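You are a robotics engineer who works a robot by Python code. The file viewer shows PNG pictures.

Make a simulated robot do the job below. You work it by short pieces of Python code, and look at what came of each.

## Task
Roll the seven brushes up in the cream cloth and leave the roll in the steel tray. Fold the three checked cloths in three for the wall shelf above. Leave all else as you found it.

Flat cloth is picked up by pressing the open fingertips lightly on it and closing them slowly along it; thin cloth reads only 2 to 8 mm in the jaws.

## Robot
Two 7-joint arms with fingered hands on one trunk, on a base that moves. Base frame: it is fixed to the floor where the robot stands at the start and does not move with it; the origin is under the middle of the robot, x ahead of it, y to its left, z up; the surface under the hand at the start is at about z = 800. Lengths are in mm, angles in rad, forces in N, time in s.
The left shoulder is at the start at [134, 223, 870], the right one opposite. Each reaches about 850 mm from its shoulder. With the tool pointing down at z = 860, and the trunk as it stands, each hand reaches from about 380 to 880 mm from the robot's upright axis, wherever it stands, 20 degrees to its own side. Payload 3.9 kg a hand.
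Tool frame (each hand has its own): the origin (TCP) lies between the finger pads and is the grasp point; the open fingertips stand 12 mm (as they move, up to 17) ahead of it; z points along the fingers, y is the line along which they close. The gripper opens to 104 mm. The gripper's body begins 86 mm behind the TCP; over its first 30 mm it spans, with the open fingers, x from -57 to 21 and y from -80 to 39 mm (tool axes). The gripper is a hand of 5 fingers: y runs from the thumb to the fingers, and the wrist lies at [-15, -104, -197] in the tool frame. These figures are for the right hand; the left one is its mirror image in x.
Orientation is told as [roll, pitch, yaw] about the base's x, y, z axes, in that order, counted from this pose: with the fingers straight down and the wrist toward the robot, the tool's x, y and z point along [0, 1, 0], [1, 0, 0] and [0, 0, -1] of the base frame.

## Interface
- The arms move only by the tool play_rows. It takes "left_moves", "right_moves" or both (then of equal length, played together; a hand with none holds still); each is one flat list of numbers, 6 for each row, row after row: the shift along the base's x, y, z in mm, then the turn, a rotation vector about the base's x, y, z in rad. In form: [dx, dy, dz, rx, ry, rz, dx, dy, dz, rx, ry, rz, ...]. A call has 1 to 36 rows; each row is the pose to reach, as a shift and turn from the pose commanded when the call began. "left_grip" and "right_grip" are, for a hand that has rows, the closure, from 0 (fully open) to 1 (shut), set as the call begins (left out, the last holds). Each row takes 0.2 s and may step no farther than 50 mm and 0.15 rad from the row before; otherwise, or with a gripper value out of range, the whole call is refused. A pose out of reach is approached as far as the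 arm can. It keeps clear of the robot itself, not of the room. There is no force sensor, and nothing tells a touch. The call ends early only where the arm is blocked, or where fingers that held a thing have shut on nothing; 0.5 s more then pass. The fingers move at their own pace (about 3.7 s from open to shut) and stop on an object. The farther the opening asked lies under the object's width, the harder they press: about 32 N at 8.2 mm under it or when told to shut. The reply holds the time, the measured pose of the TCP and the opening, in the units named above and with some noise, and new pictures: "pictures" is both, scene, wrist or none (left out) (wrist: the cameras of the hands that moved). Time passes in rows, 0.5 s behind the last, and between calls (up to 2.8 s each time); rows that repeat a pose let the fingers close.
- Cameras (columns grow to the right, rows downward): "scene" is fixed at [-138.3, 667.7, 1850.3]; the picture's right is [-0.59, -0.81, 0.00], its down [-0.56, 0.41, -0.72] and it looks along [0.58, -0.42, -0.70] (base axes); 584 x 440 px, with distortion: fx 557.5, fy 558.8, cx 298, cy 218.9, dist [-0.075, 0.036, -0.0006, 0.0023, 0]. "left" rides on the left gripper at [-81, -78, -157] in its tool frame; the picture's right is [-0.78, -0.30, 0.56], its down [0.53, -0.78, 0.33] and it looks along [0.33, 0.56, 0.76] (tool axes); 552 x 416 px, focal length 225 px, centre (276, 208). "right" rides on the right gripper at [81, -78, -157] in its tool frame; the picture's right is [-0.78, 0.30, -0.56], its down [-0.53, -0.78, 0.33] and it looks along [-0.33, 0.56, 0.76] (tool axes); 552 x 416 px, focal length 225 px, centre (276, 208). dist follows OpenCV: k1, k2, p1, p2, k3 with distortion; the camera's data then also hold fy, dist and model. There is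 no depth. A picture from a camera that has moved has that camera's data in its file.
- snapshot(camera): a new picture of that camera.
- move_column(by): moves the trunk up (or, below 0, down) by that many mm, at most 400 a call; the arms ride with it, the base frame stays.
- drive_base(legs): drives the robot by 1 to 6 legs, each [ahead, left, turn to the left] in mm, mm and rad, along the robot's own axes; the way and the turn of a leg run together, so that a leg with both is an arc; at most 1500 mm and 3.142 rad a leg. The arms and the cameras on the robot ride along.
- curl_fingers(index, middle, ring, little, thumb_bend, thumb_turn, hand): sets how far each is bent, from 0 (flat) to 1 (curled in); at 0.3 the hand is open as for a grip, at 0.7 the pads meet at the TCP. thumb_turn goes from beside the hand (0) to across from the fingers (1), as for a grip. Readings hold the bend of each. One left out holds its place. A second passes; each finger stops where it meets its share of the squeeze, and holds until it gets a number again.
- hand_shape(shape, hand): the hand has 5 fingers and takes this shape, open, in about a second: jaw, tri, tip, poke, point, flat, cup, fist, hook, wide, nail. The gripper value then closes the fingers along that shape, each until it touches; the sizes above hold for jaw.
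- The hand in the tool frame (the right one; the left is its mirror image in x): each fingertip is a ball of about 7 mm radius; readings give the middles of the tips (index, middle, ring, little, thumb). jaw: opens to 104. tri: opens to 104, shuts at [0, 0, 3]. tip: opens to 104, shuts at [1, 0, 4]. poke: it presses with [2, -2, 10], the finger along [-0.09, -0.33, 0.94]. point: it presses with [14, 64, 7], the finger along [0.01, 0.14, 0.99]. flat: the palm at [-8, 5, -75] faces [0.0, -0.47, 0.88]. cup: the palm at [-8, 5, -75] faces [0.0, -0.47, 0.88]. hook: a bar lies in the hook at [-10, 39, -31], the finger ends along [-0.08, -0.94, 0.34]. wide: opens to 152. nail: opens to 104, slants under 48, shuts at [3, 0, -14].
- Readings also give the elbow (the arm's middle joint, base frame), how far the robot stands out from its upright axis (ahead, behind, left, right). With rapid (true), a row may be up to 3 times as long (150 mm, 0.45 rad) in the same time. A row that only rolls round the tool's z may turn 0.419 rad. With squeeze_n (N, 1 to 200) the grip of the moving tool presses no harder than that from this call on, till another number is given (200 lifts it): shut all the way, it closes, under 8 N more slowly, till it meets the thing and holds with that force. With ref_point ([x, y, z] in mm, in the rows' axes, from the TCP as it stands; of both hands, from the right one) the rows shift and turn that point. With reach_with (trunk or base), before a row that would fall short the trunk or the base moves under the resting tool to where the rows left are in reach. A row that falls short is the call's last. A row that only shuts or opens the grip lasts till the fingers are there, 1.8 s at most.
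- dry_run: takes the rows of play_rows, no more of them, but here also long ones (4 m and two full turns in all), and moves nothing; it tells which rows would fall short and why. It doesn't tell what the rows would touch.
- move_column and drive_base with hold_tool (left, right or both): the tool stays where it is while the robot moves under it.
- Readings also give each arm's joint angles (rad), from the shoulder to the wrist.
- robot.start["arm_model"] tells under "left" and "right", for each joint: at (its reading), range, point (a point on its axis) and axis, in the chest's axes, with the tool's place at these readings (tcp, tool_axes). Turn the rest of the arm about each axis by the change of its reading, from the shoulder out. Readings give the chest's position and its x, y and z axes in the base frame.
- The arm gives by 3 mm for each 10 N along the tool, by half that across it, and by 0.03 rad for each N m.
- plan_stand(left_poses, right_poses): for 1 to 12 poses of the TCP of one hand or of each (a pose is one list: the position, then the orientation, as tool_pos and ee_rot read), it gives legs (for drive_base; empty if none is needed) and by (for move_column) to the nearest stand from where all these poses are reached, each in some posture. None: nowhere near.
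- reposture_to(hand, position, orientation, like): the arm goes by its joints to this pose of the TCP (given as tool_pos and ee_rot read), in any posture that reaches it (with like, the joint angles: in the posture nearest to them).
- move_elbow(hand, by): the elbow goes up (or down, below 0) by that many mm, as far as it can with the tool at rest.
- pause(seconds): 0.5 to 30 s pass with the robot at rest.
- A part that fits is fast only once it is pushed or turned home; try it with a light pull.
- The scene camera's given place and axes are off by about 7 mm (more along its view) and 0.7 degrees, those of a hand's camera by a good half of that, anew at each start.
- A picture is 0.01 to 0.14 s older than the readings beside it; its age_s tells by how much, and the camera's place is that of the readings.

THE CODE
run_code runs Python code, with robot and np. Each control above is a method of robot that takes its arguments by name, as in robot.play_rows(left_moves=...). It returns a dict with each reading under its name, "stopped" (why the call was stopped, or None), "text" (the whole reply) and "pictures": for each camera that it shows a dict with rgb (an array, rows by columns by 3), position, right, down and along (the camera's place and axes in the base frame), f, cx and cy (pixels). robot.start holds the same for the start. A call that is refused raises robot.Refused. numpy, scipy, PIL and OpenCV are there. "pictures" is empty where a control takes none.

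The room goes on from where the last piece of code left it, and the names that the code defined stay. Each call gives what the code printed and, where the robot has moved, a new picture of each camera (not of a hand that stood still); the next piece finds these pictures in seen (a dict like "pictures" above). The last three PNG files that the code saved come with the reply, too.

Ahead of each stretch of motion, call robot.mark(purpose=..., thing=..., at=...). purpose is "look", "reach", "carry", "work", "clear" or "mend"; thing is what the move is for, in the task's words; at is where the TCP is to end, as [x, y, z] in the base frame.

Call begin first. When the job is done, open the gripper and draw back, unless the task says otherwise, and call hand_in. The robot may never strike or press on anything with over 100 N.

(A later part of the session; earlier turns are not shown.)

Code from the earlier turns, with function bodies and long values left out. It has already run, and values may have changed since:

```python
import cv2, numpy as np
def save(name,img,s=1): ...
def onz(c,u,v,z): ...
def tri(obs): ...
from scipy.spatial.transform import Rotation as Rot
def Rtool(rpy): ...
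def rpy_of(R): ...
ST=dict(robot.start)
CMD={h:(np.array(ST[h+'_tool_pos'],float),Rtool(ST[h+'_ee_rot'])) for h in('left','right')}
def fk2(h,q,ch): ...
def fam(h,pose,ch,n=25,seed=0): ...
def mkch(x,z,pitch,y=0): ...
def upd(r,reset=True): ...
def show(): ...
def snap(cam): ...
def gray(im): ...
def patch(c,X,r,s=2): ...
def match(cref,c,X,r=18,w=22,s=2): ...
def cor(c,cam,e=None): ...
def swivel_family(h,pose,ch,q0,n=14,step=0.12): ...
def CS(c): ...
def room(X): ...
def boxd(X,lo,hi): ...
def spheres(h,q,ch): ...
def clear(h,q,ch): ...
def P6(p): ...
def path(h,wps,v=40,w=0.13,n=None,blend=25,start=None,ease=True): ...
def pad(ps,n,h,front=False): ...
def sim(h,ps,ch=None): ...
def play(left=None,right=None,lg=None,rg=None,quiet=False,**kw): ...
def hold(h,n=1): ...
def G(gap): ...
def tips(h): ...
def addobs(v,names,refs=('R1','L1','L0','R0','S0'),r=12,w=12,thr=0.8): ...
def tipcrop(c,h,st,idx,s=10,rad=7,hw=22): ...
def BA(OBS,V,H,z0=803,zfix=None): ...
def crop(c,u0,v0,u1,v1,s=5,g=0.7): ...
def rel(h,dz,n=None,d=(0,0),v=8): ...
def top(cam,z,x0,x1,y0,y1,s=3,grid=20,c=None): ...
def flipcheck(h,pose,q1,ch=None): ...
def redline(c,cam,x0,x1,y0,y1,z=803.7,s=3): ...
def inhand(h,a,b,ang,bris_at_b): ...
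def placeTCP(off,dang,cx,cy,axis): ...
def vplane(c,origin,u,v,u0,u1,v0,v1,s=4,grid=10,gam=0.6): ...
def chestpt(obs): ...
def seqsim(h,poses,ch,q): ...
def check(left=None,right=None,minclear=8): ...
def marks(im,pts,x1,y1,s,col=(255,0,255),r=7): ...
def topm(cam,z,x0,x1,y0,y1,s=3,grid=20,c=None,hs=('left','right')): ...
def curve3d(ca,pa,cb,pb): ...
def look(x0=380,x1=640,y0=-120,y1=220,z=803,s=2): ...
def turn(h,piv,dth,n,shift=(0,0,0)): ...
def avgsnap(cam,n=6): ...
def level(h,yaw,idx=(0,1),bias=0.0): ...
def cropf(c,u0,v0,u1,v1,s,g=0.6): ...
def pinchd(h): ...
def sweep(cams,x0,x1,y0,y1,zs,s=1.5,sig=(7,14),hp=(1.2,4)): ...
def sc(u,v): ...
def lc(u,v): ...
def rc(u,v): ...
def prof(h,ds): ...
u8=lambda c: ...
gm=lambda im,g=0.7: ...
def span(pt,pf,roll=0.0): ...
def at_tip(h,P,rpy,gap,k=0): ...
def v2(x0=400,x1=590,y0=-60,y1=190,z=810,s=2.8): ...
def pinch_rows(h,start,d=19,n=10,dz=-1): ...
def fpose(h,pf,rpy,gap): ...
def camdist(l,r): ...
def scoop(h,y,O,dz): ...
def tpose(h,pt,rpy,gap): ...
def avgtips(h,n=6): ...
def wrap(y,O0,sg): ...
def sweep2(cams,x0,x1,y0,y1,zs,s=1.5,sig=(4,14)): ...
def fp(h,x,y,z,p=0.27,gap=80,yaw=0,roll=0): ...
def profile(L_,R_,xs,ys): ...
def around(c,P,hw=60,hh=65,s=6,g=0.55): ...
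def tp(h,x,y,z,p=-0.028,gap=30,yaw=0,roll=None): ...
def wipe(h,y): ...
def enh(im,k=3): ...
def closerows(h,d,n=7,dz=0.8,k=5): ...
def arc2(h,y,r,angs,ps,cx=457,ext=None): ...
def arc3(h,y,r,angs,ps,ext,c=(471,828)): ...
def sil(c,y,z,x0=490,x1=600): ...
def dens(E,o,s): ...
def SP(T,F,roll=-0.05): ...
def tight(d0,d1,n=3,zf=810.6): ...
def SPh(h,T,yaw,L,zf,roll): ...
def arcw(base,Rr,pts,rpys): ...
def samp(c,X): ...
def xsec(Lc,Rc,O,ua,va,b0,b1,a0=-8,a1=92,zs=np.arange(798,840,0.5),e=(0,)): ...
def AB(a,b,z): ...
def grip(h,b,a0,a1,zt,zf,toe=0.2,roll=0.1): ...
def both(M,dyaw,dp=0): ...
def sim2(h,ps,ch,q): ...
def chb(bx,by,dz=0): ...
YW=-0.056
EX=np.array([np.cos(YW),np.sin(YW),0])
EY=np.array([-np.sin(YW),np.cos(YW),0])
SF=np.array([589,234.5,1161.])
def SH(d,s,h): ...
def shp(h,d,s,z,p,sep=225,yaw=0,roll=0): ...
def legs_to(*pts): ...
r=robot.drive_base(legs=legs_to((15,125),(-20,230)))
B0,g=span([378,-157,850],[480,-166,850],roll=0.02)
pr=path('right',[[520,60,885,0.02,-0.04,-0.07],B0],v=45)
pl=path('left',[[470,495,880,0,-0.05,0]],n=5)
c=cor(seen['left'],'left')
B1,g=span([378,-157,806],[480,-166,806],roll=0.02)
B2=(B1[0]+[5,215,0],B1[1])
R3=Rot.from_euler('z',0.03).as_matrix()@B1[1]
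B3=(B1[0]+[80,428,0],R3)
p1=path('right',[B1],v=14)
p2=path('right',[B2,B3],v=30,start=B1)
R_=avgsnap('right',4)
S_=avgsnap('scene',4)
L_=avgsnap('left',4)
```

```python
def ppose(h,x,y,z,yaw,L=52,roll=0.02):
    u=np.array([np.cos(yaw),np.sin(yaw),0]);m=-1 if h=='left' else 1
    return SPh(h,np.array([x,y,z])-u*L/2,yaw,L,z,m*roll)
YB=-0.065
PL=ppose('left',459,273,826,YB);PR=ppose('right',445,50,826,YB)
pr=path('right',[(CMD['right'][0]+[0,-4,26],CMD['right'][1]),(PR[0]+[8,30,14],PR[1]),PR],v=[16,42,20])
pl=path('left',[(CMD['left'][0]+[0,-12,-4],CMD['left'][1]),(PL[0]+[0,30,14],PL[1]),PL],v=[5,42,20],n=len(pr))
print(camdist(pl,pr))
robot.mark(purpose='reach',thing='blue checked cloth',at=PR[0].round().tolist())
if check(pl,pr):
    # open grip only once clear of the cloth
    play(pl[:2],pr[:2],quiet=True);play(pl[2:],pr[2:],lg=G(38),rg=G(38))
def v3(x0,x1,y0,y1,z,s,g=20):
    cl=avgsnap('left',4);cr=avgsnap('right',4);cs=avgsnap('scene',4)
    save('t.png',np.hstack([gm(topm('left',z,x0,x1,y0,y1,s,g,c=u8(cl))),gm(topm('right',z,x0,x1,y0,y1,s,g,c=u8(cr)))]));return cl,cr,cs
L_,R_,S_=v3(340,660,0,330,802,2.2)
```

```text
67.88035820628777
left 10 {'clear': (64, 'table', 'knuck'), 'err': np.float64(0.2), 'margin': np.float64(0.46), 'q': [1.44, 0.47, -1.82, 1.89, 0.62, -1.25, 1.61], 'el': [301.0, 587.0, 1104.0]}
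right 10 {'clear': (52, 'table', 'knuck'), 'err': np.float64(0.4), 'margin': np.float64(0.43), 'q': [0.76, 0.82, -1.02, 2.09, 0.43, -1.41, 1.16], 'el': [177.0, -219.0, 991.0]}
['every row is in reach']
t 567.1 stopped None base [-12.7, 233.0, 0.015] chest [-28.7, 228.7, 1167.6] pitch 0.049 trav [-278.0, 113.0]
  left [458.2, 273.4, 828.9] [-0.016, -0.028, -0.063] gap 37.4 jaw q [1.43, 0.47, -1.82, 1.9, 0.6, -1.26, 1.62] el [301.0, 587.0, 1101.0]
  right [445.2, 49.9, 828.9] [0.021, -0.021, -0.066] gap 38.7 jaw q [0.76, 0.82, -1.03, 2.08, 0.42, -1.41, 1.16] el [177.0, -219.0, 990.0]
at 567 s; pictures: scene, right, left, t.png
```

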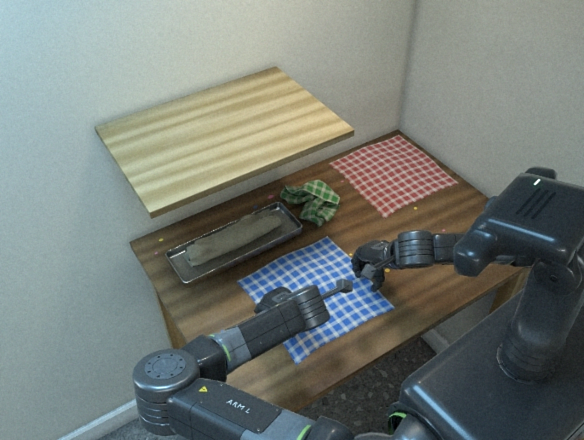

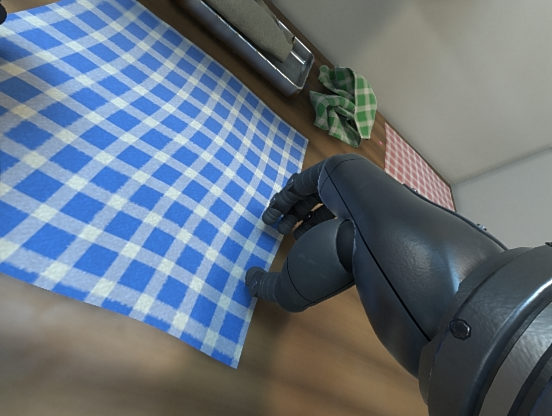

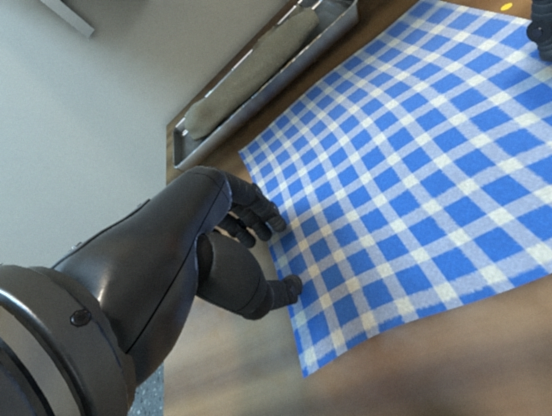

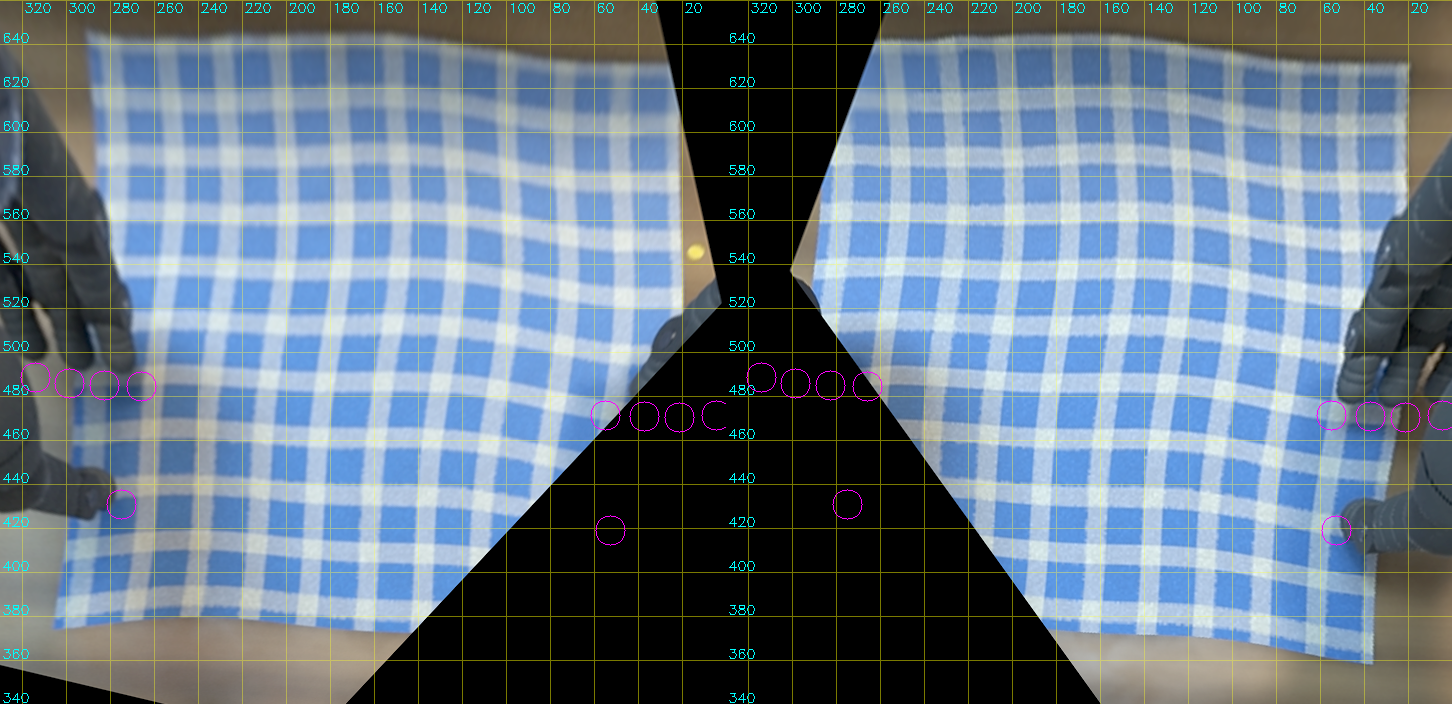

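```python
PL=ppose('left',461.5,273,806,YB);PR=ppose('right',446,51,806,YB)
play(path('left',[PL],n=3),path('right',[PR],n=3),quiet=True)
print(tips('left').round(1)[[0,1,4]],tips('right').round(1)[[0,1,4]])
robot.mark(purpose='work',thing='blue checked cloth',at=(PR[0]+[17,-1,0]).round().tolist())
play(closerows('left',17,9,dz=0.3,k=7),closerows('right',17,9,dz=0.3,k=7),lg=1,rg=1,squeeze_n=13)
print(pinchd('left'),pinchd('right'));print(tips('left').round(1)[[0,1,4]],tips('right').round(1)[[0,1,4]])
L_,R_,S_=v3(340,660,0,330,802,2.2)
```

```text
[[486.7 265.4 809.7]
 [487.  282.2 809.9]
 [433.7 275.1 808.9]] [[471.2  56.5 809.3]
 [470.8  39.  809. ]
 [418.9  53.8 808.9]]
t 570.3 stopped None base [-12.7, 233.0, 0.015] chest [-30.3, 228.8, 1167.8] pitch 0.047 trav [-278.0, 113.0]
  left [477.7, 271.1, 813.3] [-0.017, -0.03, -0.063] gap 0.0 jaw q [1.41, 0.44, -1.83, 1.79, 0.59, -1.19, 1.59] el [303.0, 579.0, 1094.0]
  right [463.1, 50.8, 813.8] [0.023, -0.026, -0.066] gap 0.0 jaw q [0.76, 0.78, -1.03, 1.99, 0.4, -1.35, 1.13] el [181.0, -210.0, 984.0]
[13.2 16.6] [16.4 15.2]
[[478.9 266.3 809.6]
 [480.3 281.6 809.2]
 [466.9 271.7 809. ]] [[467.3  56.9 808.9]
 [464.3  40.5 808. ]
 [452.4  50.  809. ]]
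at 570 s; pictures: scene, right, left, t.png
```

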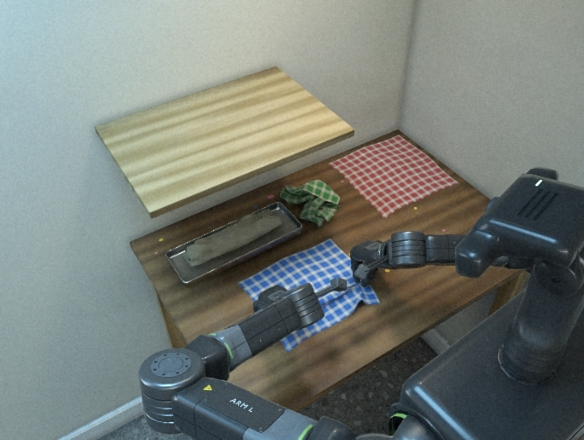

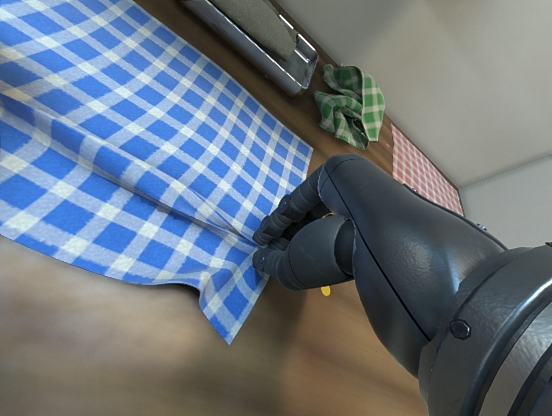

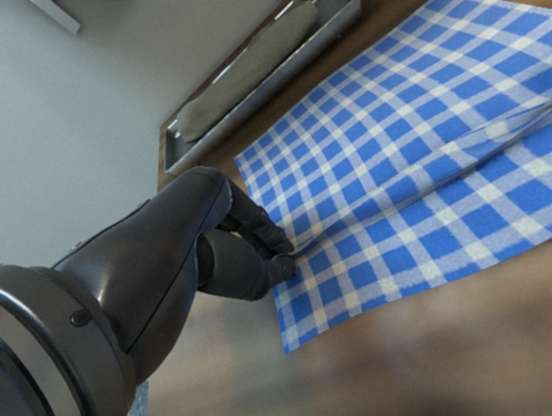

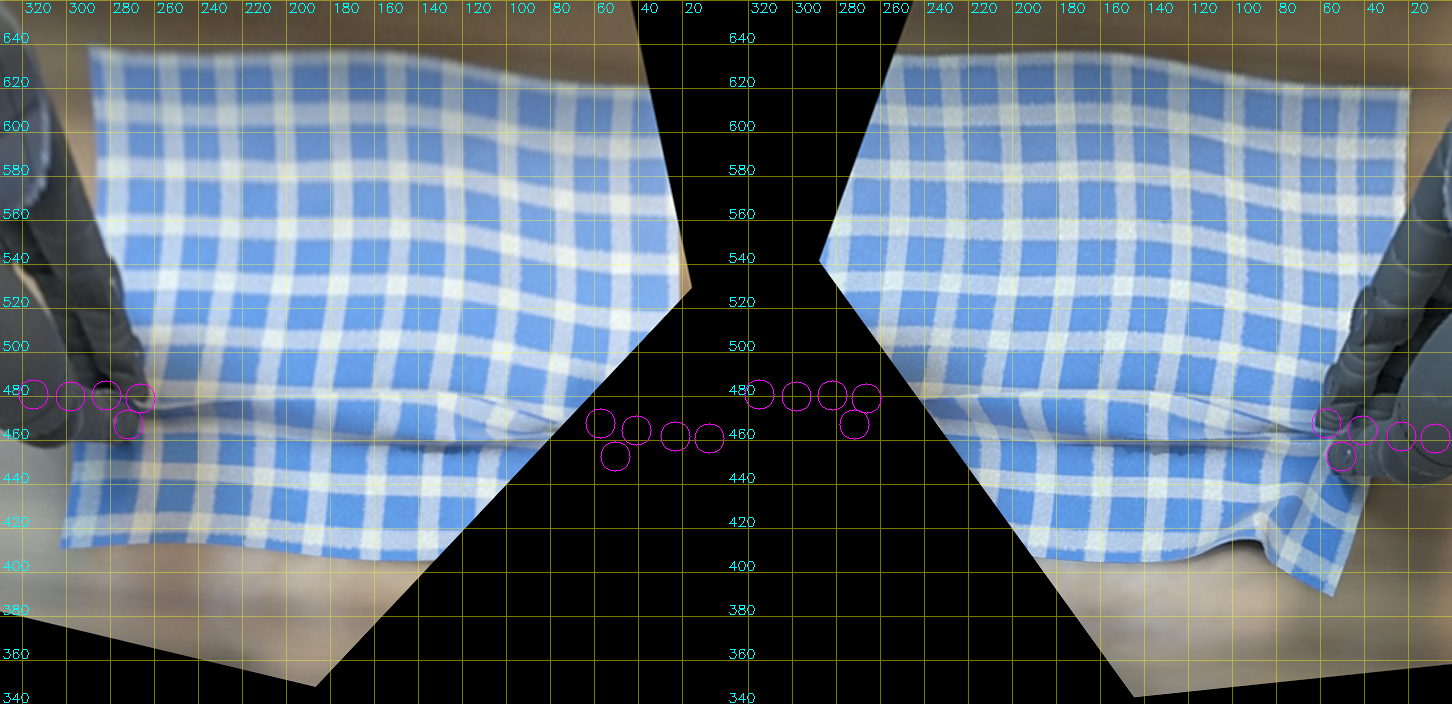

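```python
def two(cx,cy,z,p,sep=222,yaw=YW):
    ex=np.array([np.cos(yaw),np.sin(yaw),0]);ey=np.array([-np.sin(yaw),np.cos(yaw),0]);Rz=Rot.from_euler('z',yaw).as_matrix()
    c=np.array([cx,cy,z],float)
    return (c+ey*sep/2,Rz@Rtool([0,p,0])),(c-ey*sep/2,Rz@Rtool([0,p,0]))
def path2(ws,**k):
    l=path('left',[w[0] for w in ws],**k);k=dict(k);k['n']=len(l);r=path('right',[w[1] for w in ws],**k);return l,r
w0=((CMD['left'][0]+[3,0,25],CMD['left'][1]),(CMD['right'][0]+[3,0,25],CMD['right'][1]))
pl,pr=path2([w0,two(490,163,930,-0.1,223),two(500,190,1030,-0.22,224)],v=[10,26,32])
robot.mark(purpose='carry',thing='blue checked cloth',at=pr[-1][0].round().tolist())
if check(pl,pr): play(pl,pr)
print(pinchd('left'),pinchd('right'))
L_=avgsnap('left',4);R_=avgsnap('right',4);S_=avgsnap('scene',4)
save('t3.png',np.hstack([cropf(L_,200,60,552,416,2.1,0.8),cropf(R_,0,60,352,416,2.1,0.8)]))
save('s.png',cropf(S_,200,190,400,350,5,0.9))
```

```text
left 12 {'clear': (49, 'table', 'knuck'), 'err': np.float64(0.2), 'margin': np.float64(0.53), 'q': [1.77, 0.58, -1.63, 1.98, 0.85, -1.36, 1.43], 'el': [285.0, 618.0, 1207.0]}
right 12 {'clear': (49, 'table', 'knuck'), 'err': np.float64(0.2), 'margin': np.float64(0.26), 'q': [1.17, 0.66, -0.9, 2.11, 0.59, -1.75, 1.06], 'el': [260.0, -181.0, 1057.0]}
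['every row is in reach']
t 573.3 stopped None base [-12.7, 233.0, 0.015] chest [-28.3, 229.2, 1168.0] pitch 0.049 trav [-278.0, 113.0]
  left [506.0, 302.2, 1030.4] [0.003, -0.22, -0.059] gap 0.0 jaw q [1.78, 0.58, -1.64, 1.99, 0.84, -1.37, 1.44] el [287.0, 619.0, 1207.0]
  right [493.8, 79.2, 1030.5] [-0.002, -0.218, -0.059] gap 0.0 jaw q [1.17, 0.67, -0.9, 2.12, 0.58, -1.75, 1.07] el [260.0, -181.0, 1057.0]
[13.3 17. ] [15.9 17.3]
at 574 s; pictures: scene, right, left, t3.png, s.png
```

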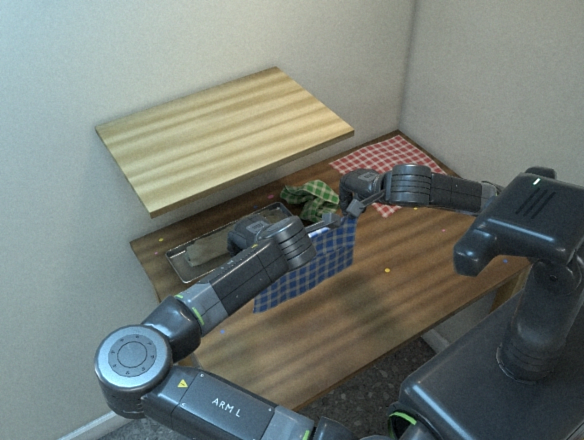

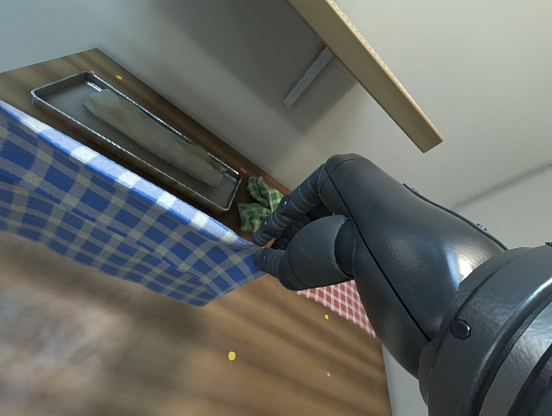

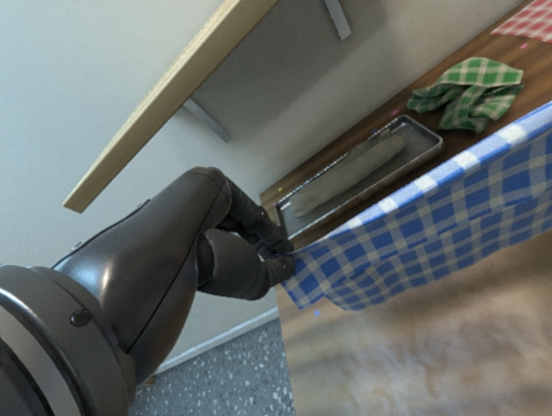

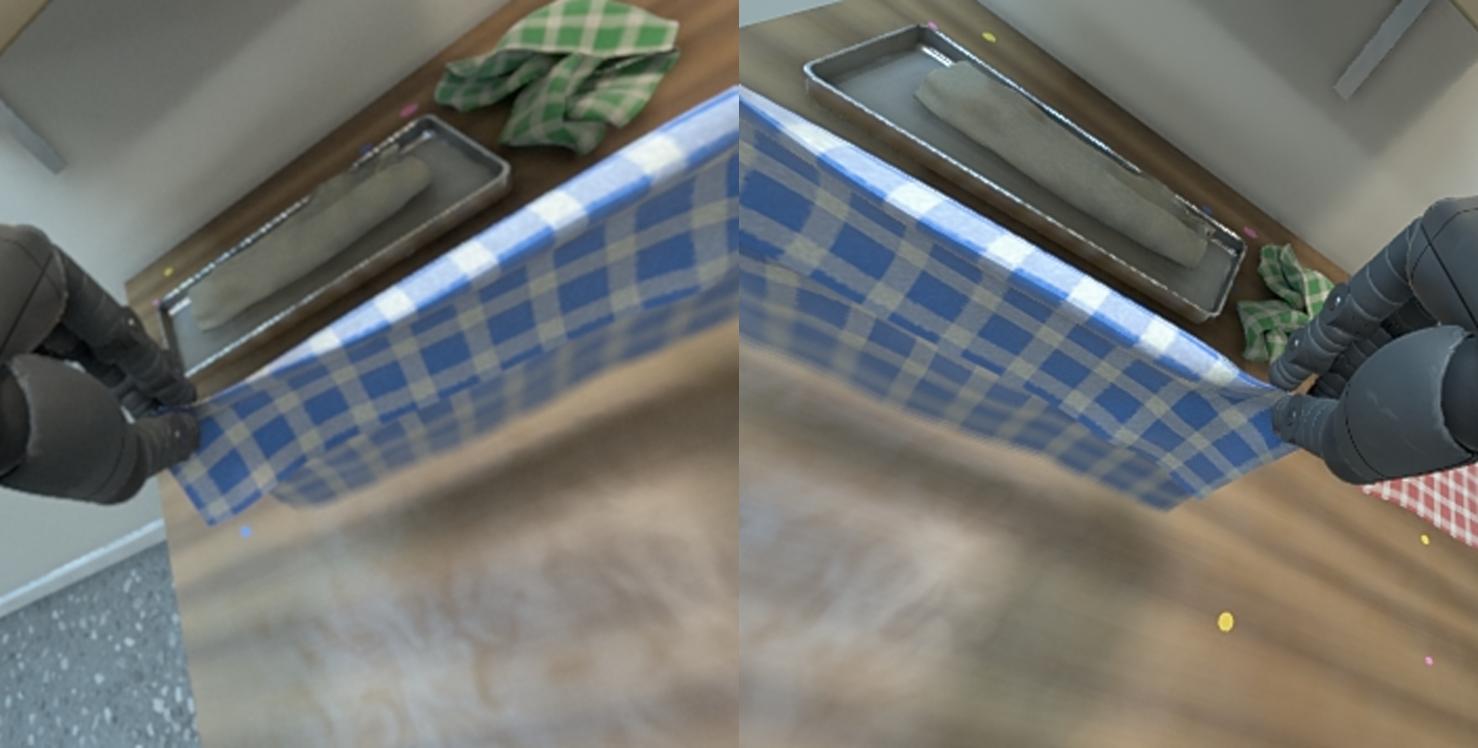

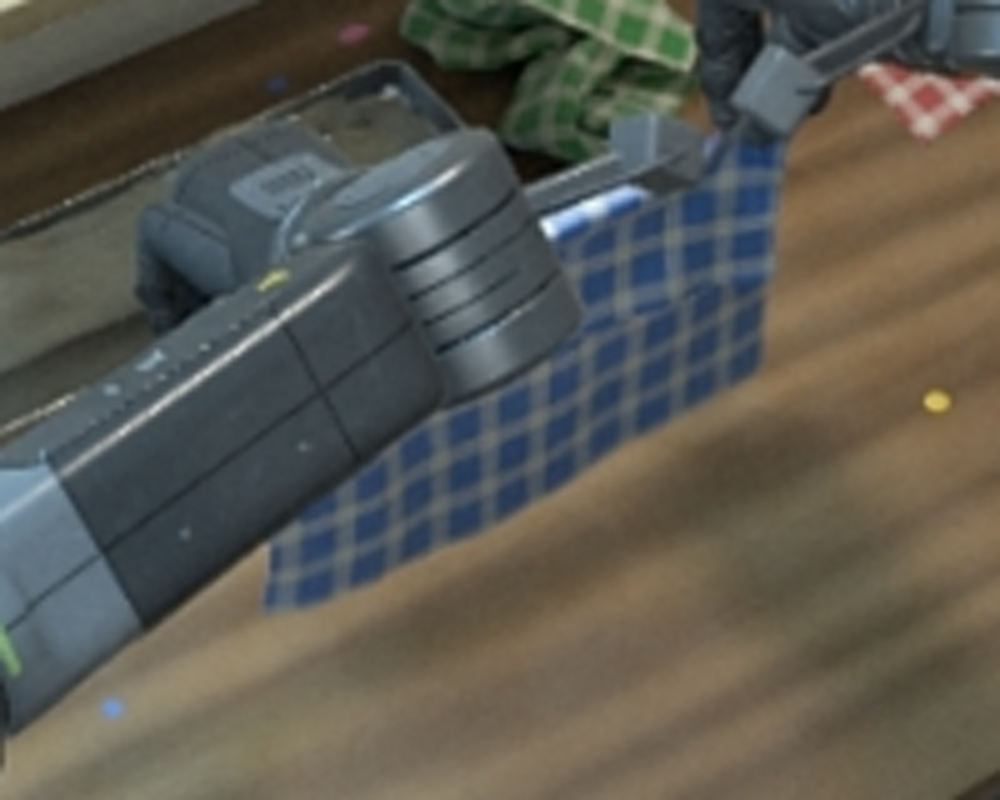

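```python
cl,cr,cs=cor(L_,'left'),cor(R_,'right'),cor(S_,'scene')
print('long R',tri([(cr,(1168-739)/2.1,60+511/2.1),(cs,200+760/5,190+372/5)]))
print('short R',tri([(cr,(1200-739)/2.1,60+498/2.1),(cs,200+768/5,190+283/5)]))
print('long L',tri([(cl,200+272/2.1,60+493/2.1),(cs,200+266/5,190+610/5)]))
O=(CMD['left'][0]+CMD['right'][0])/2;O[2]=0
ims=[vplane(dict(c,rgb=u8(c)['rgb']),O,-EY,[0,0,1],-160,160,830,1050,s=2.2,grid=20,gam=0.7) for c in(cl,cr)]
save('t.png',np.hstack(ims));save('s.png',vplane(dict(cs,rgb=u8(cs)['rgb']),O,-EY,[0,0,1],-160,160,830,1050,s=2.2,grid=20,gam=0.7))
print(tips('left').round(0)[[0,1,4]],tips('right').round(0)[[0,1,4]])
```

```text
long R (array([500.149557  ,  48.81441434, 829.5836603 ]), [[0.3, 0.7], [-0.4, -0.0]])
short R (array([483.70439177,  63.36153989, 916.09821803]), [[-0.1, -0.1], [0.1, 0.0]])
long L (array([514.45583454, 328.5114596 , 865.48688918]), [[6.8, 7.3], [-3.9, -4.0]])
[[ 508.  297. 1027.]
 [ 510.  313. 1026.]
 [ 496.  303. 1024.]] [[ 499.   86. 1028.]
 [ 497.   67. 1026.]
 [ 485.   79. 1026.]]
at 574 s; pictures: t.png, s.png
```

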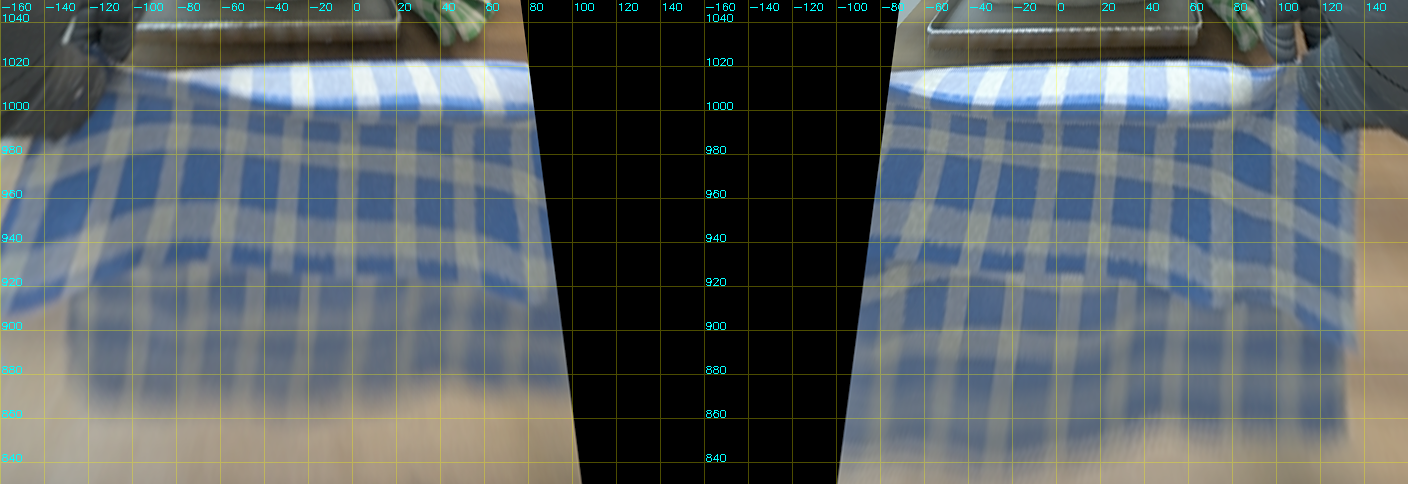

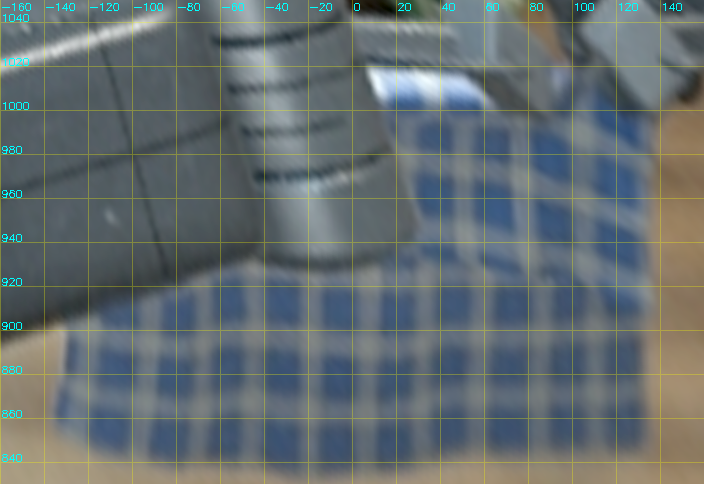

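```python
pl,pr=path2([two(495,250,1170,-0.38,224),two(490,305,1300,-0.5,224)],v=34)
robot.mark(purpose='carry',thing='blue checked cloth',at=SH(277,-157,139).round().tolist())
ok=check(pl,pr)
if ok: ok=play(pl,pr)
print(pinchd('left'),pinchd('right'))
```

```text
left 11 {'clear': (55, 'shelf', 'knuck'), 'err': np.float64(0.3), 'margin': np.float64(0.47), 'q': [2.18, 0.86, -1.38, 1.9, 1.16, -1.39, 1.0], 'el': [197.0, 689.0, 1288.0]}
right 11 {'clear': (55, 'shelf', 'knuck'), 'err': np.float64(0.6), 'margin': np.float64(0.0), 'q': [1.83, 0.24, -0.92, 1.79, 0.65, -2.01, 1.06], 'el': [326.0, -53.0, 1242.0]}
['every row is in reach']
t 577.1 stopped None base [-12.7, 233.0, 0.015] chest [-28.6, 230.3, 1166.9] pitch 0.049 trav [-278.0, 113.0]
  left [495.7, 417.2, 1299.3] [0.0, -0.497, -0.058] gap 0.0 jaw q [2.18, 0.86, -1.38, 1.91, 1.16, -1.4, 1.01] el [197.0, 690.0, 1287.0]
  right [483.6, 194.2, 1300.2] [0.002, -0.496, -0.059] gap 0.0 jaw q [2.06, 0.36, -1.2, 1.79, 0.92, -1.82, 1.27] el [294.0, -89.0, 1300.0]
[13.3 17. ] [14.9 16.6]
at 577 s; pictures: scene, right, left
```

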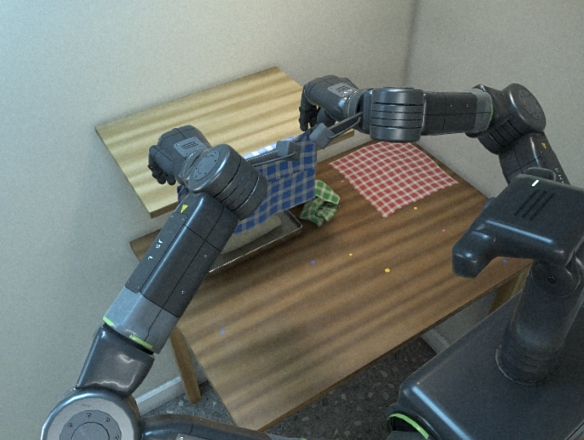

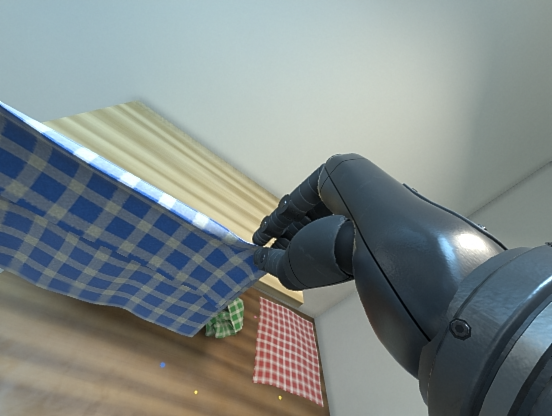

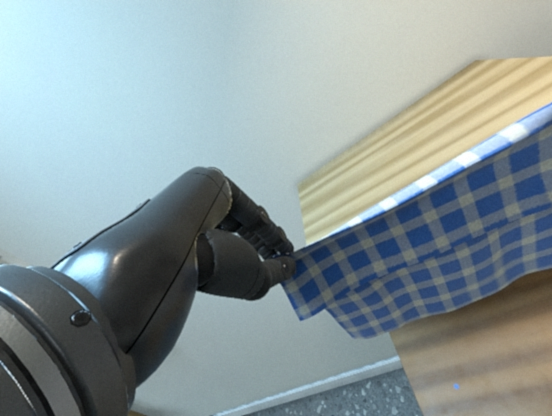

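```python
r=robot.drive_base(legs=legs_to((5,120),(112,116)));upd(r);show()
def sh2(d,h,p=-0.5,s=-45,sep=224,dy=0):
    c=SH(d,s,h);return two(c[0],c[1],c[2],p,sep,YW+dy)
pl,pr=path2([sh2(274,139)],v=26)
ok=check(pl,pr)
if ok: ok=play(pl,pr)
def vs(d0=0,d1=320,s0=-220,s1=130,h=3,s=2.1):
    cl=avgsnap('left',4);cr=avgsnap('right',4);cs=avgsnap('scene',4)
    f=lambda c,n:vplane(dict(cor(c,n),rgb=u8(c)['rgb']),SF+[0,0,h],-EY,EX,-s1,-s0,d0,d1,s=s,grid=20,gam=0.8)
    save('t.png',np.hstack([f(cl,'left'),f(cr,'right')]))
    save('s.png',np.hstack([f(cs,'scene'),cv2.resize(cropf(cs,130,50,350,250,4,0.9),(int((d1-d0)*s*1.1),f(cs,'scene').shape[0]))]));return cl,cr,cs
L_,R_,S_=vs()
```

```text
t 580.0 stopped None base [103.4, 113.4, 0.01] chest [92.1, 114.6, 1166.9] pitch 0.049 trav [-278.0, 114.0]
  left [616.9, 299.1, 1300.1] [0.002, -0.498, -0.063] gap 0.0 jaw q [2.18, 0.86, -1.38, 1.91, 1.16, -1.4, 1.01] el [320.0, 572.9, 1287.0]
  right [603.6, 76.1, 1300.6] [0.0, -0.503, -0.063] gap 0.0 jaw q [2.06, 0.36, -1.2, 1.8, 0.92, -1.82, 1.27] el [413.0, -207.0, 1300.0]
left 12 {'clear': (33, 'back', 'knuck'), 'err': np.float64(0.1), 'margin': np.float64(0.59), 'q': [2.01, 0.25, -1.41, 0.63, 1.2, -0.95, 0.39], 'el': [425.0, 401.0, 1288.0]}
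right 12 {'clear': (33, 'back', 'knuck'), 'err': np.float64(0.1), 'margin': np.float64(0.22), 'q': [1.99, -0.02, -1.27, 0.53, 0.84, -1.1, 0.67], 'el': [434.0, -81.0, 1287.0]}
['every row is in reach']
t 583.1 stopped None base [103.3, 113.4, 0.01] chest [94.1, 114.2, 1166.0] pitch 0.052 trav [-278.0, 114.0]
  left [867.6, 285.1, 1300.1] [0.002, -0.503, -0.056] gap 0.0 jaw q [2.0, 0.26, -1.39, 0.67, 1.16, -0.96, 0.42] el [425.0, 406.0, 1285.0]
  right [855.2, 61.8, 1299.7] [-0.002, -0.496, -0.052] gap 0.0 jaw q [1.99, -0.01, -1.26, 0.57, 0.83, -1.12, 0.67] el [436.0, -86.0, 1285.0]
at 583 s; pictures: scene, right, left, t.png, s.png
```

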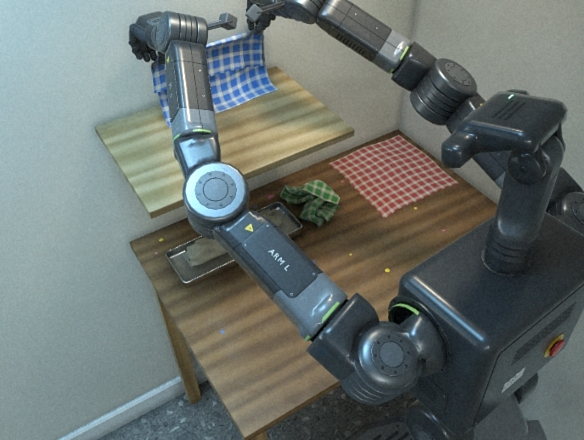

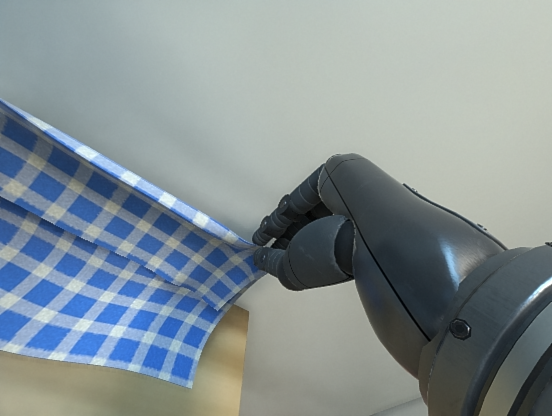

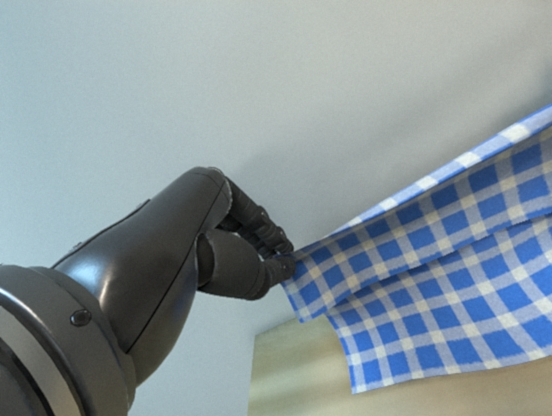

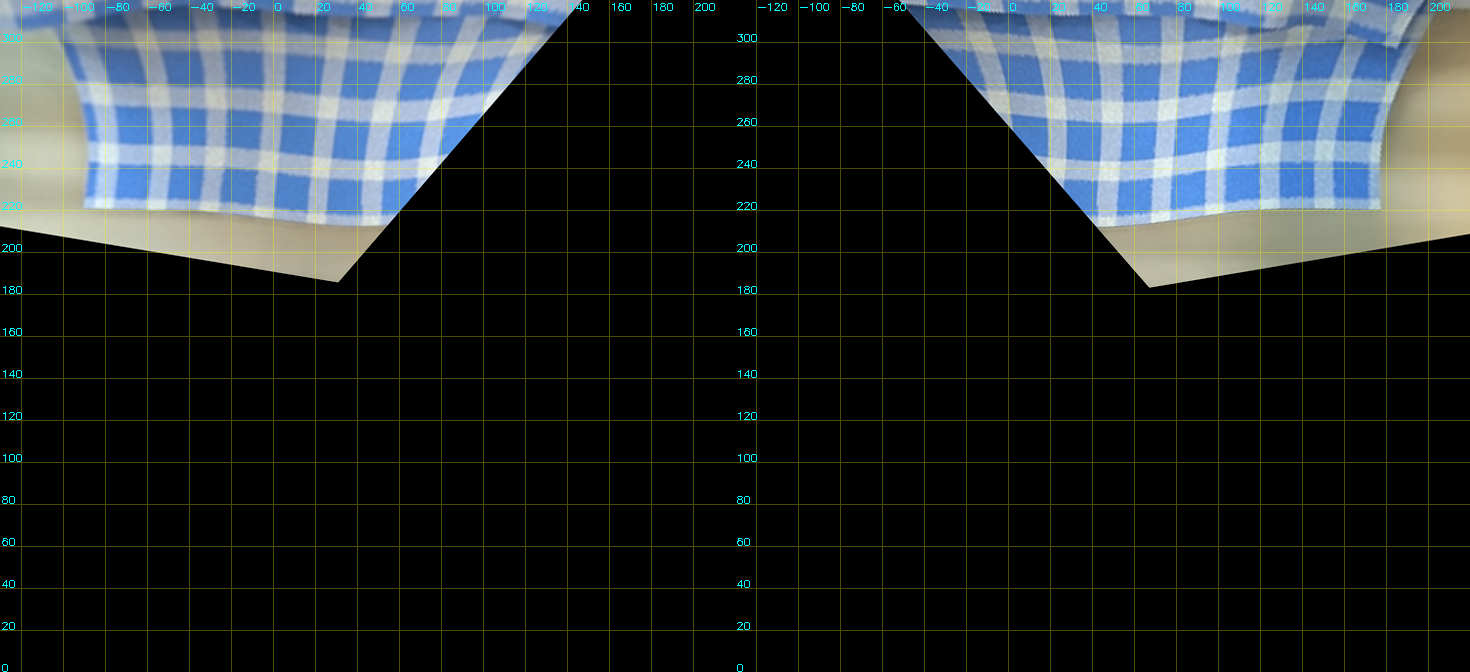

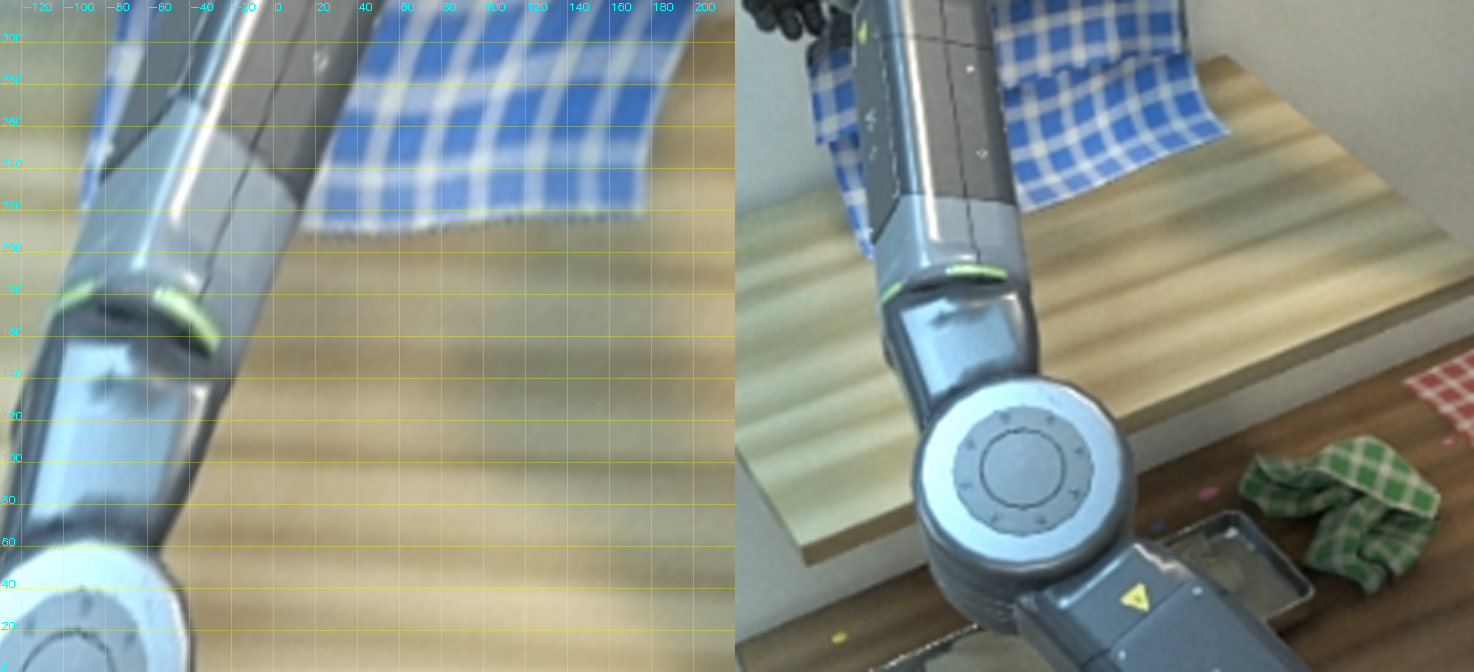

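```python
pl,pr=path2([sh2(284,115),sh2(282,96),sh2(258,84,-0.52),sh2(236,66,-0.55)],v=11)
robot.mark(purpose='work',thing='blue checked cloth',at=SH(213,-157,18).round().tolist())
ok=check(pl,pr)
if ok: ok=play(pl,pr)
L_,R_,S_=vs(120,330,s=2.1)
save('t3.png',np.hstack([cropf(L_,200,60,552,416,2.1,0.9),cropf(R_,0,60,352,416,2.1,0.9)]))
```

```text
left 11 {'clear': (23, 'back', 'knuck'), 'err': np.float64(0.1), 'margin': np.float64(0.62), 'q': [1.9, 0.54, -1.46, 1.23, 0.94, -0.95, 0.81], 'el': [410.0, 489.0, 1244.0]}
right 11 {'clear': (23, 'back', 'knuck'), 'err': np.float64(0.4), 'margin': np.float64(0.39), 'q': [1.84, 0.24, -1.34, 1.17, 0.66, -1.24, 1.03], 'el': [449.0, -165.0, 1237.0]}
['every row is in reach']
t 586.3 stopped None base [103.3, 113.4, 0.01] chest [94.1, 114.3, 1166.7] pitch 0.051 trav [-278.0, 114.0]
  left [829.5, 287.6, 1226.2] [-0.005, -0.546, -0.049] gap 0.0 jaw q [1.92, 0.54, -1.5, 1.24, 0.94, -0.94, 0.84] el [407.0, 490.0, 1248.0]
  right [816.8, 64.2, 1226.1] [0.002, -0.546, -0.056] gap 0.0 jaw q [1.85, 0.25, -1.37, 1.18, 0.67, -1.23, 1.05] el [446.0, -168.0, 1240.0]
at 586 s; pictures: scene, right, left, t.png, s.png, t3.png
```

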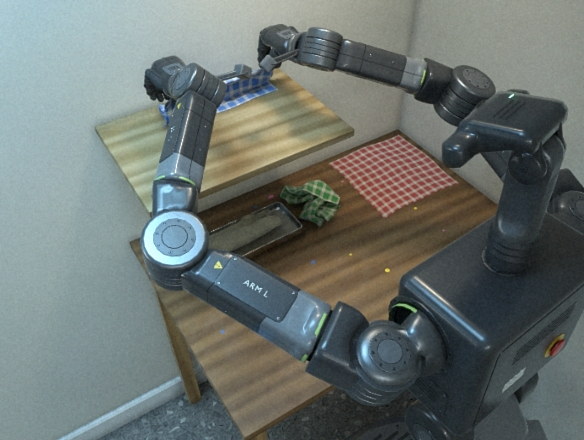

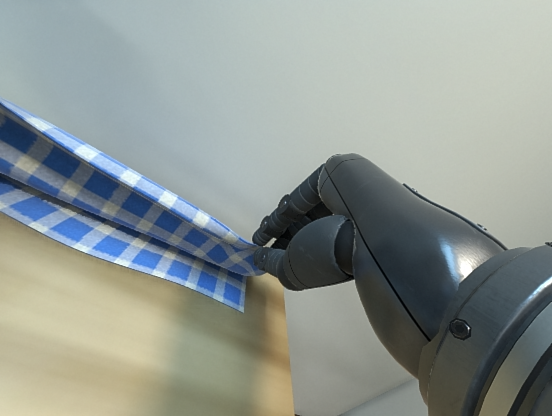

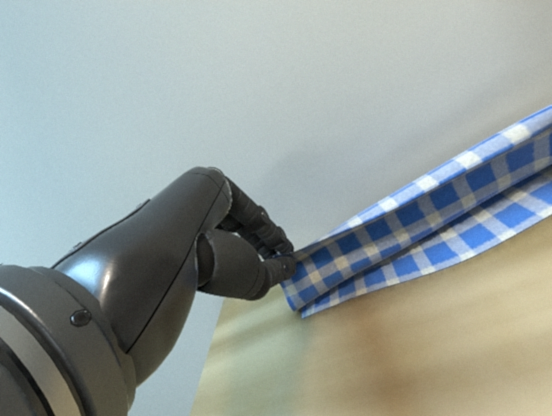

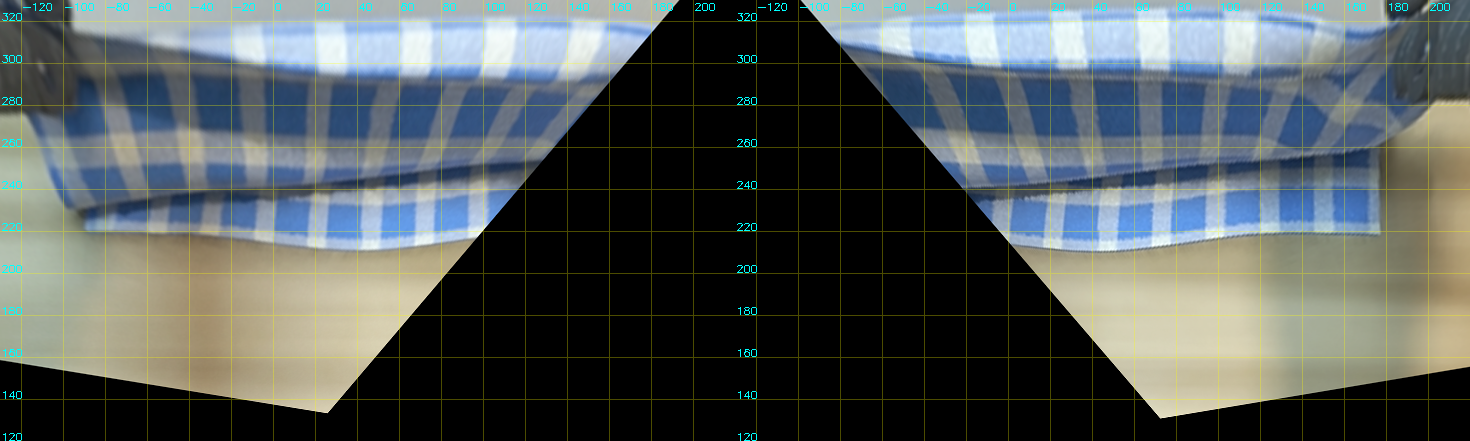

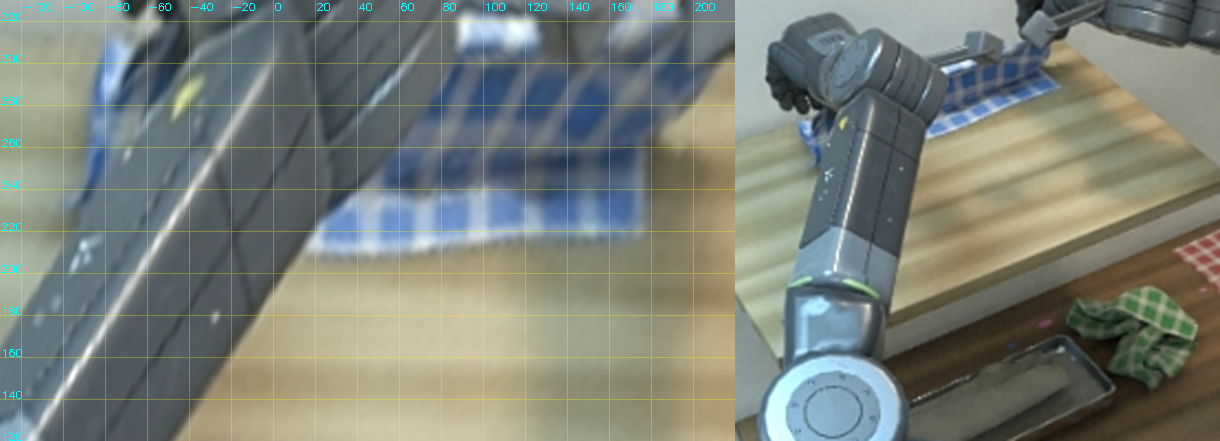

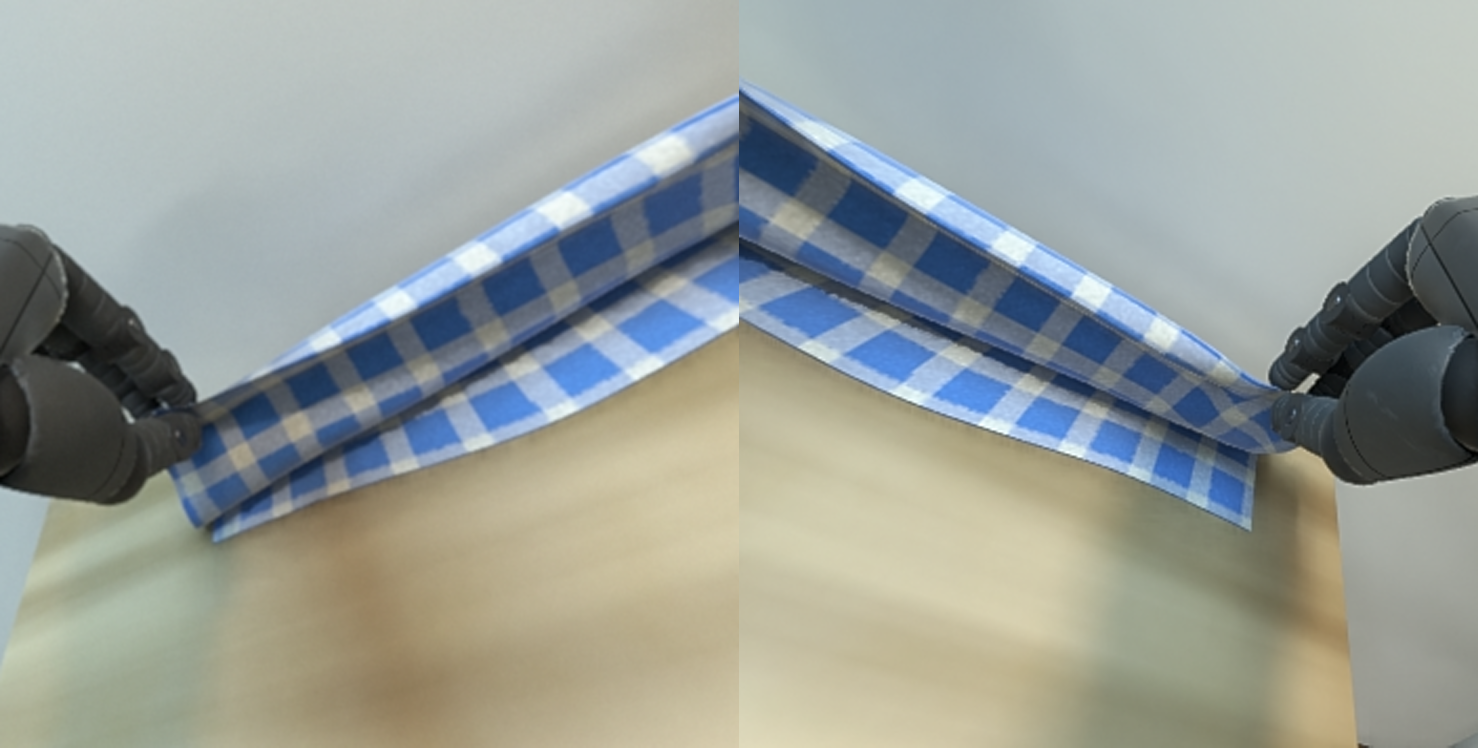

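```python
pl,pr=path2([sh2(252,100,-0.6),sh2(275,114,-0.68),sh2(296,112,-0.72),sh2(296,92,-0.72),sh2(288,84,-0.72),sh2(264,74,-0.7),sh2(240,58,-0.66)],v=[14,14,11,8,8,11,11])
robot.mark(purpose='mend',thing='blue checked cloth',at=SH(213,-157,18).round().tolist())
ok=check(pl,pr)
if ok: ok=play(pl,pr)
L_,R_,S_=vs(120,330,s=2.1)
save('t3.png',np.hstack([cropf(L_,200,60,552,416,2.1,0.9),cropf(R_,0,60,352,416,2.1,0.9)]))
```

```text
left 18 {'clear': (27, 'back', 'knuck'), 'err': np.float64(0.4), 'margin': np.float64(0.79), 'q': [1.87, 0.58, -1.5, 1.33, 0.76, -0.87, 0.97], 'el': [405.0, 502.0, 1233.0]}
right 18 {'clear': (27, 'back', 'knuck'), 'err': np.float64(0.3), 'margin': np.float64(0.53), 'q': [1.82, 0.28, -1.4, 1.26, 0.53, -1.2, 1.15], 'el': [448.0, -178.0, 1228.0]}
['every row is in reach']
t 590.5 stopped None base [103.3, 113.4, 0.01] chest [94.0, 114.3, 1166.7] pitch 0.051 trav [-278.0, 114.0]
  left [832.8, 287.4, 1218.3] [-0.004, -0.658, -0.052] gap 0.0 jaw q [1.86, 0.58, -1.49, 1.34, 0.75, -0.87, 0.98] el [404.0, 503.0, 1231.0]
  right [820.6, 64.0, 1218.4] [0.0, -0.658, -0.056] gap 0.0 jaw q [1.8, 0.28, -1.37, 1.27, 0.51, -1.2, 1.14] el [447.0, -179.0, 1221.0]
at 591 s; pictures: scene, right, left, t.png, s.png, t3.png
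```

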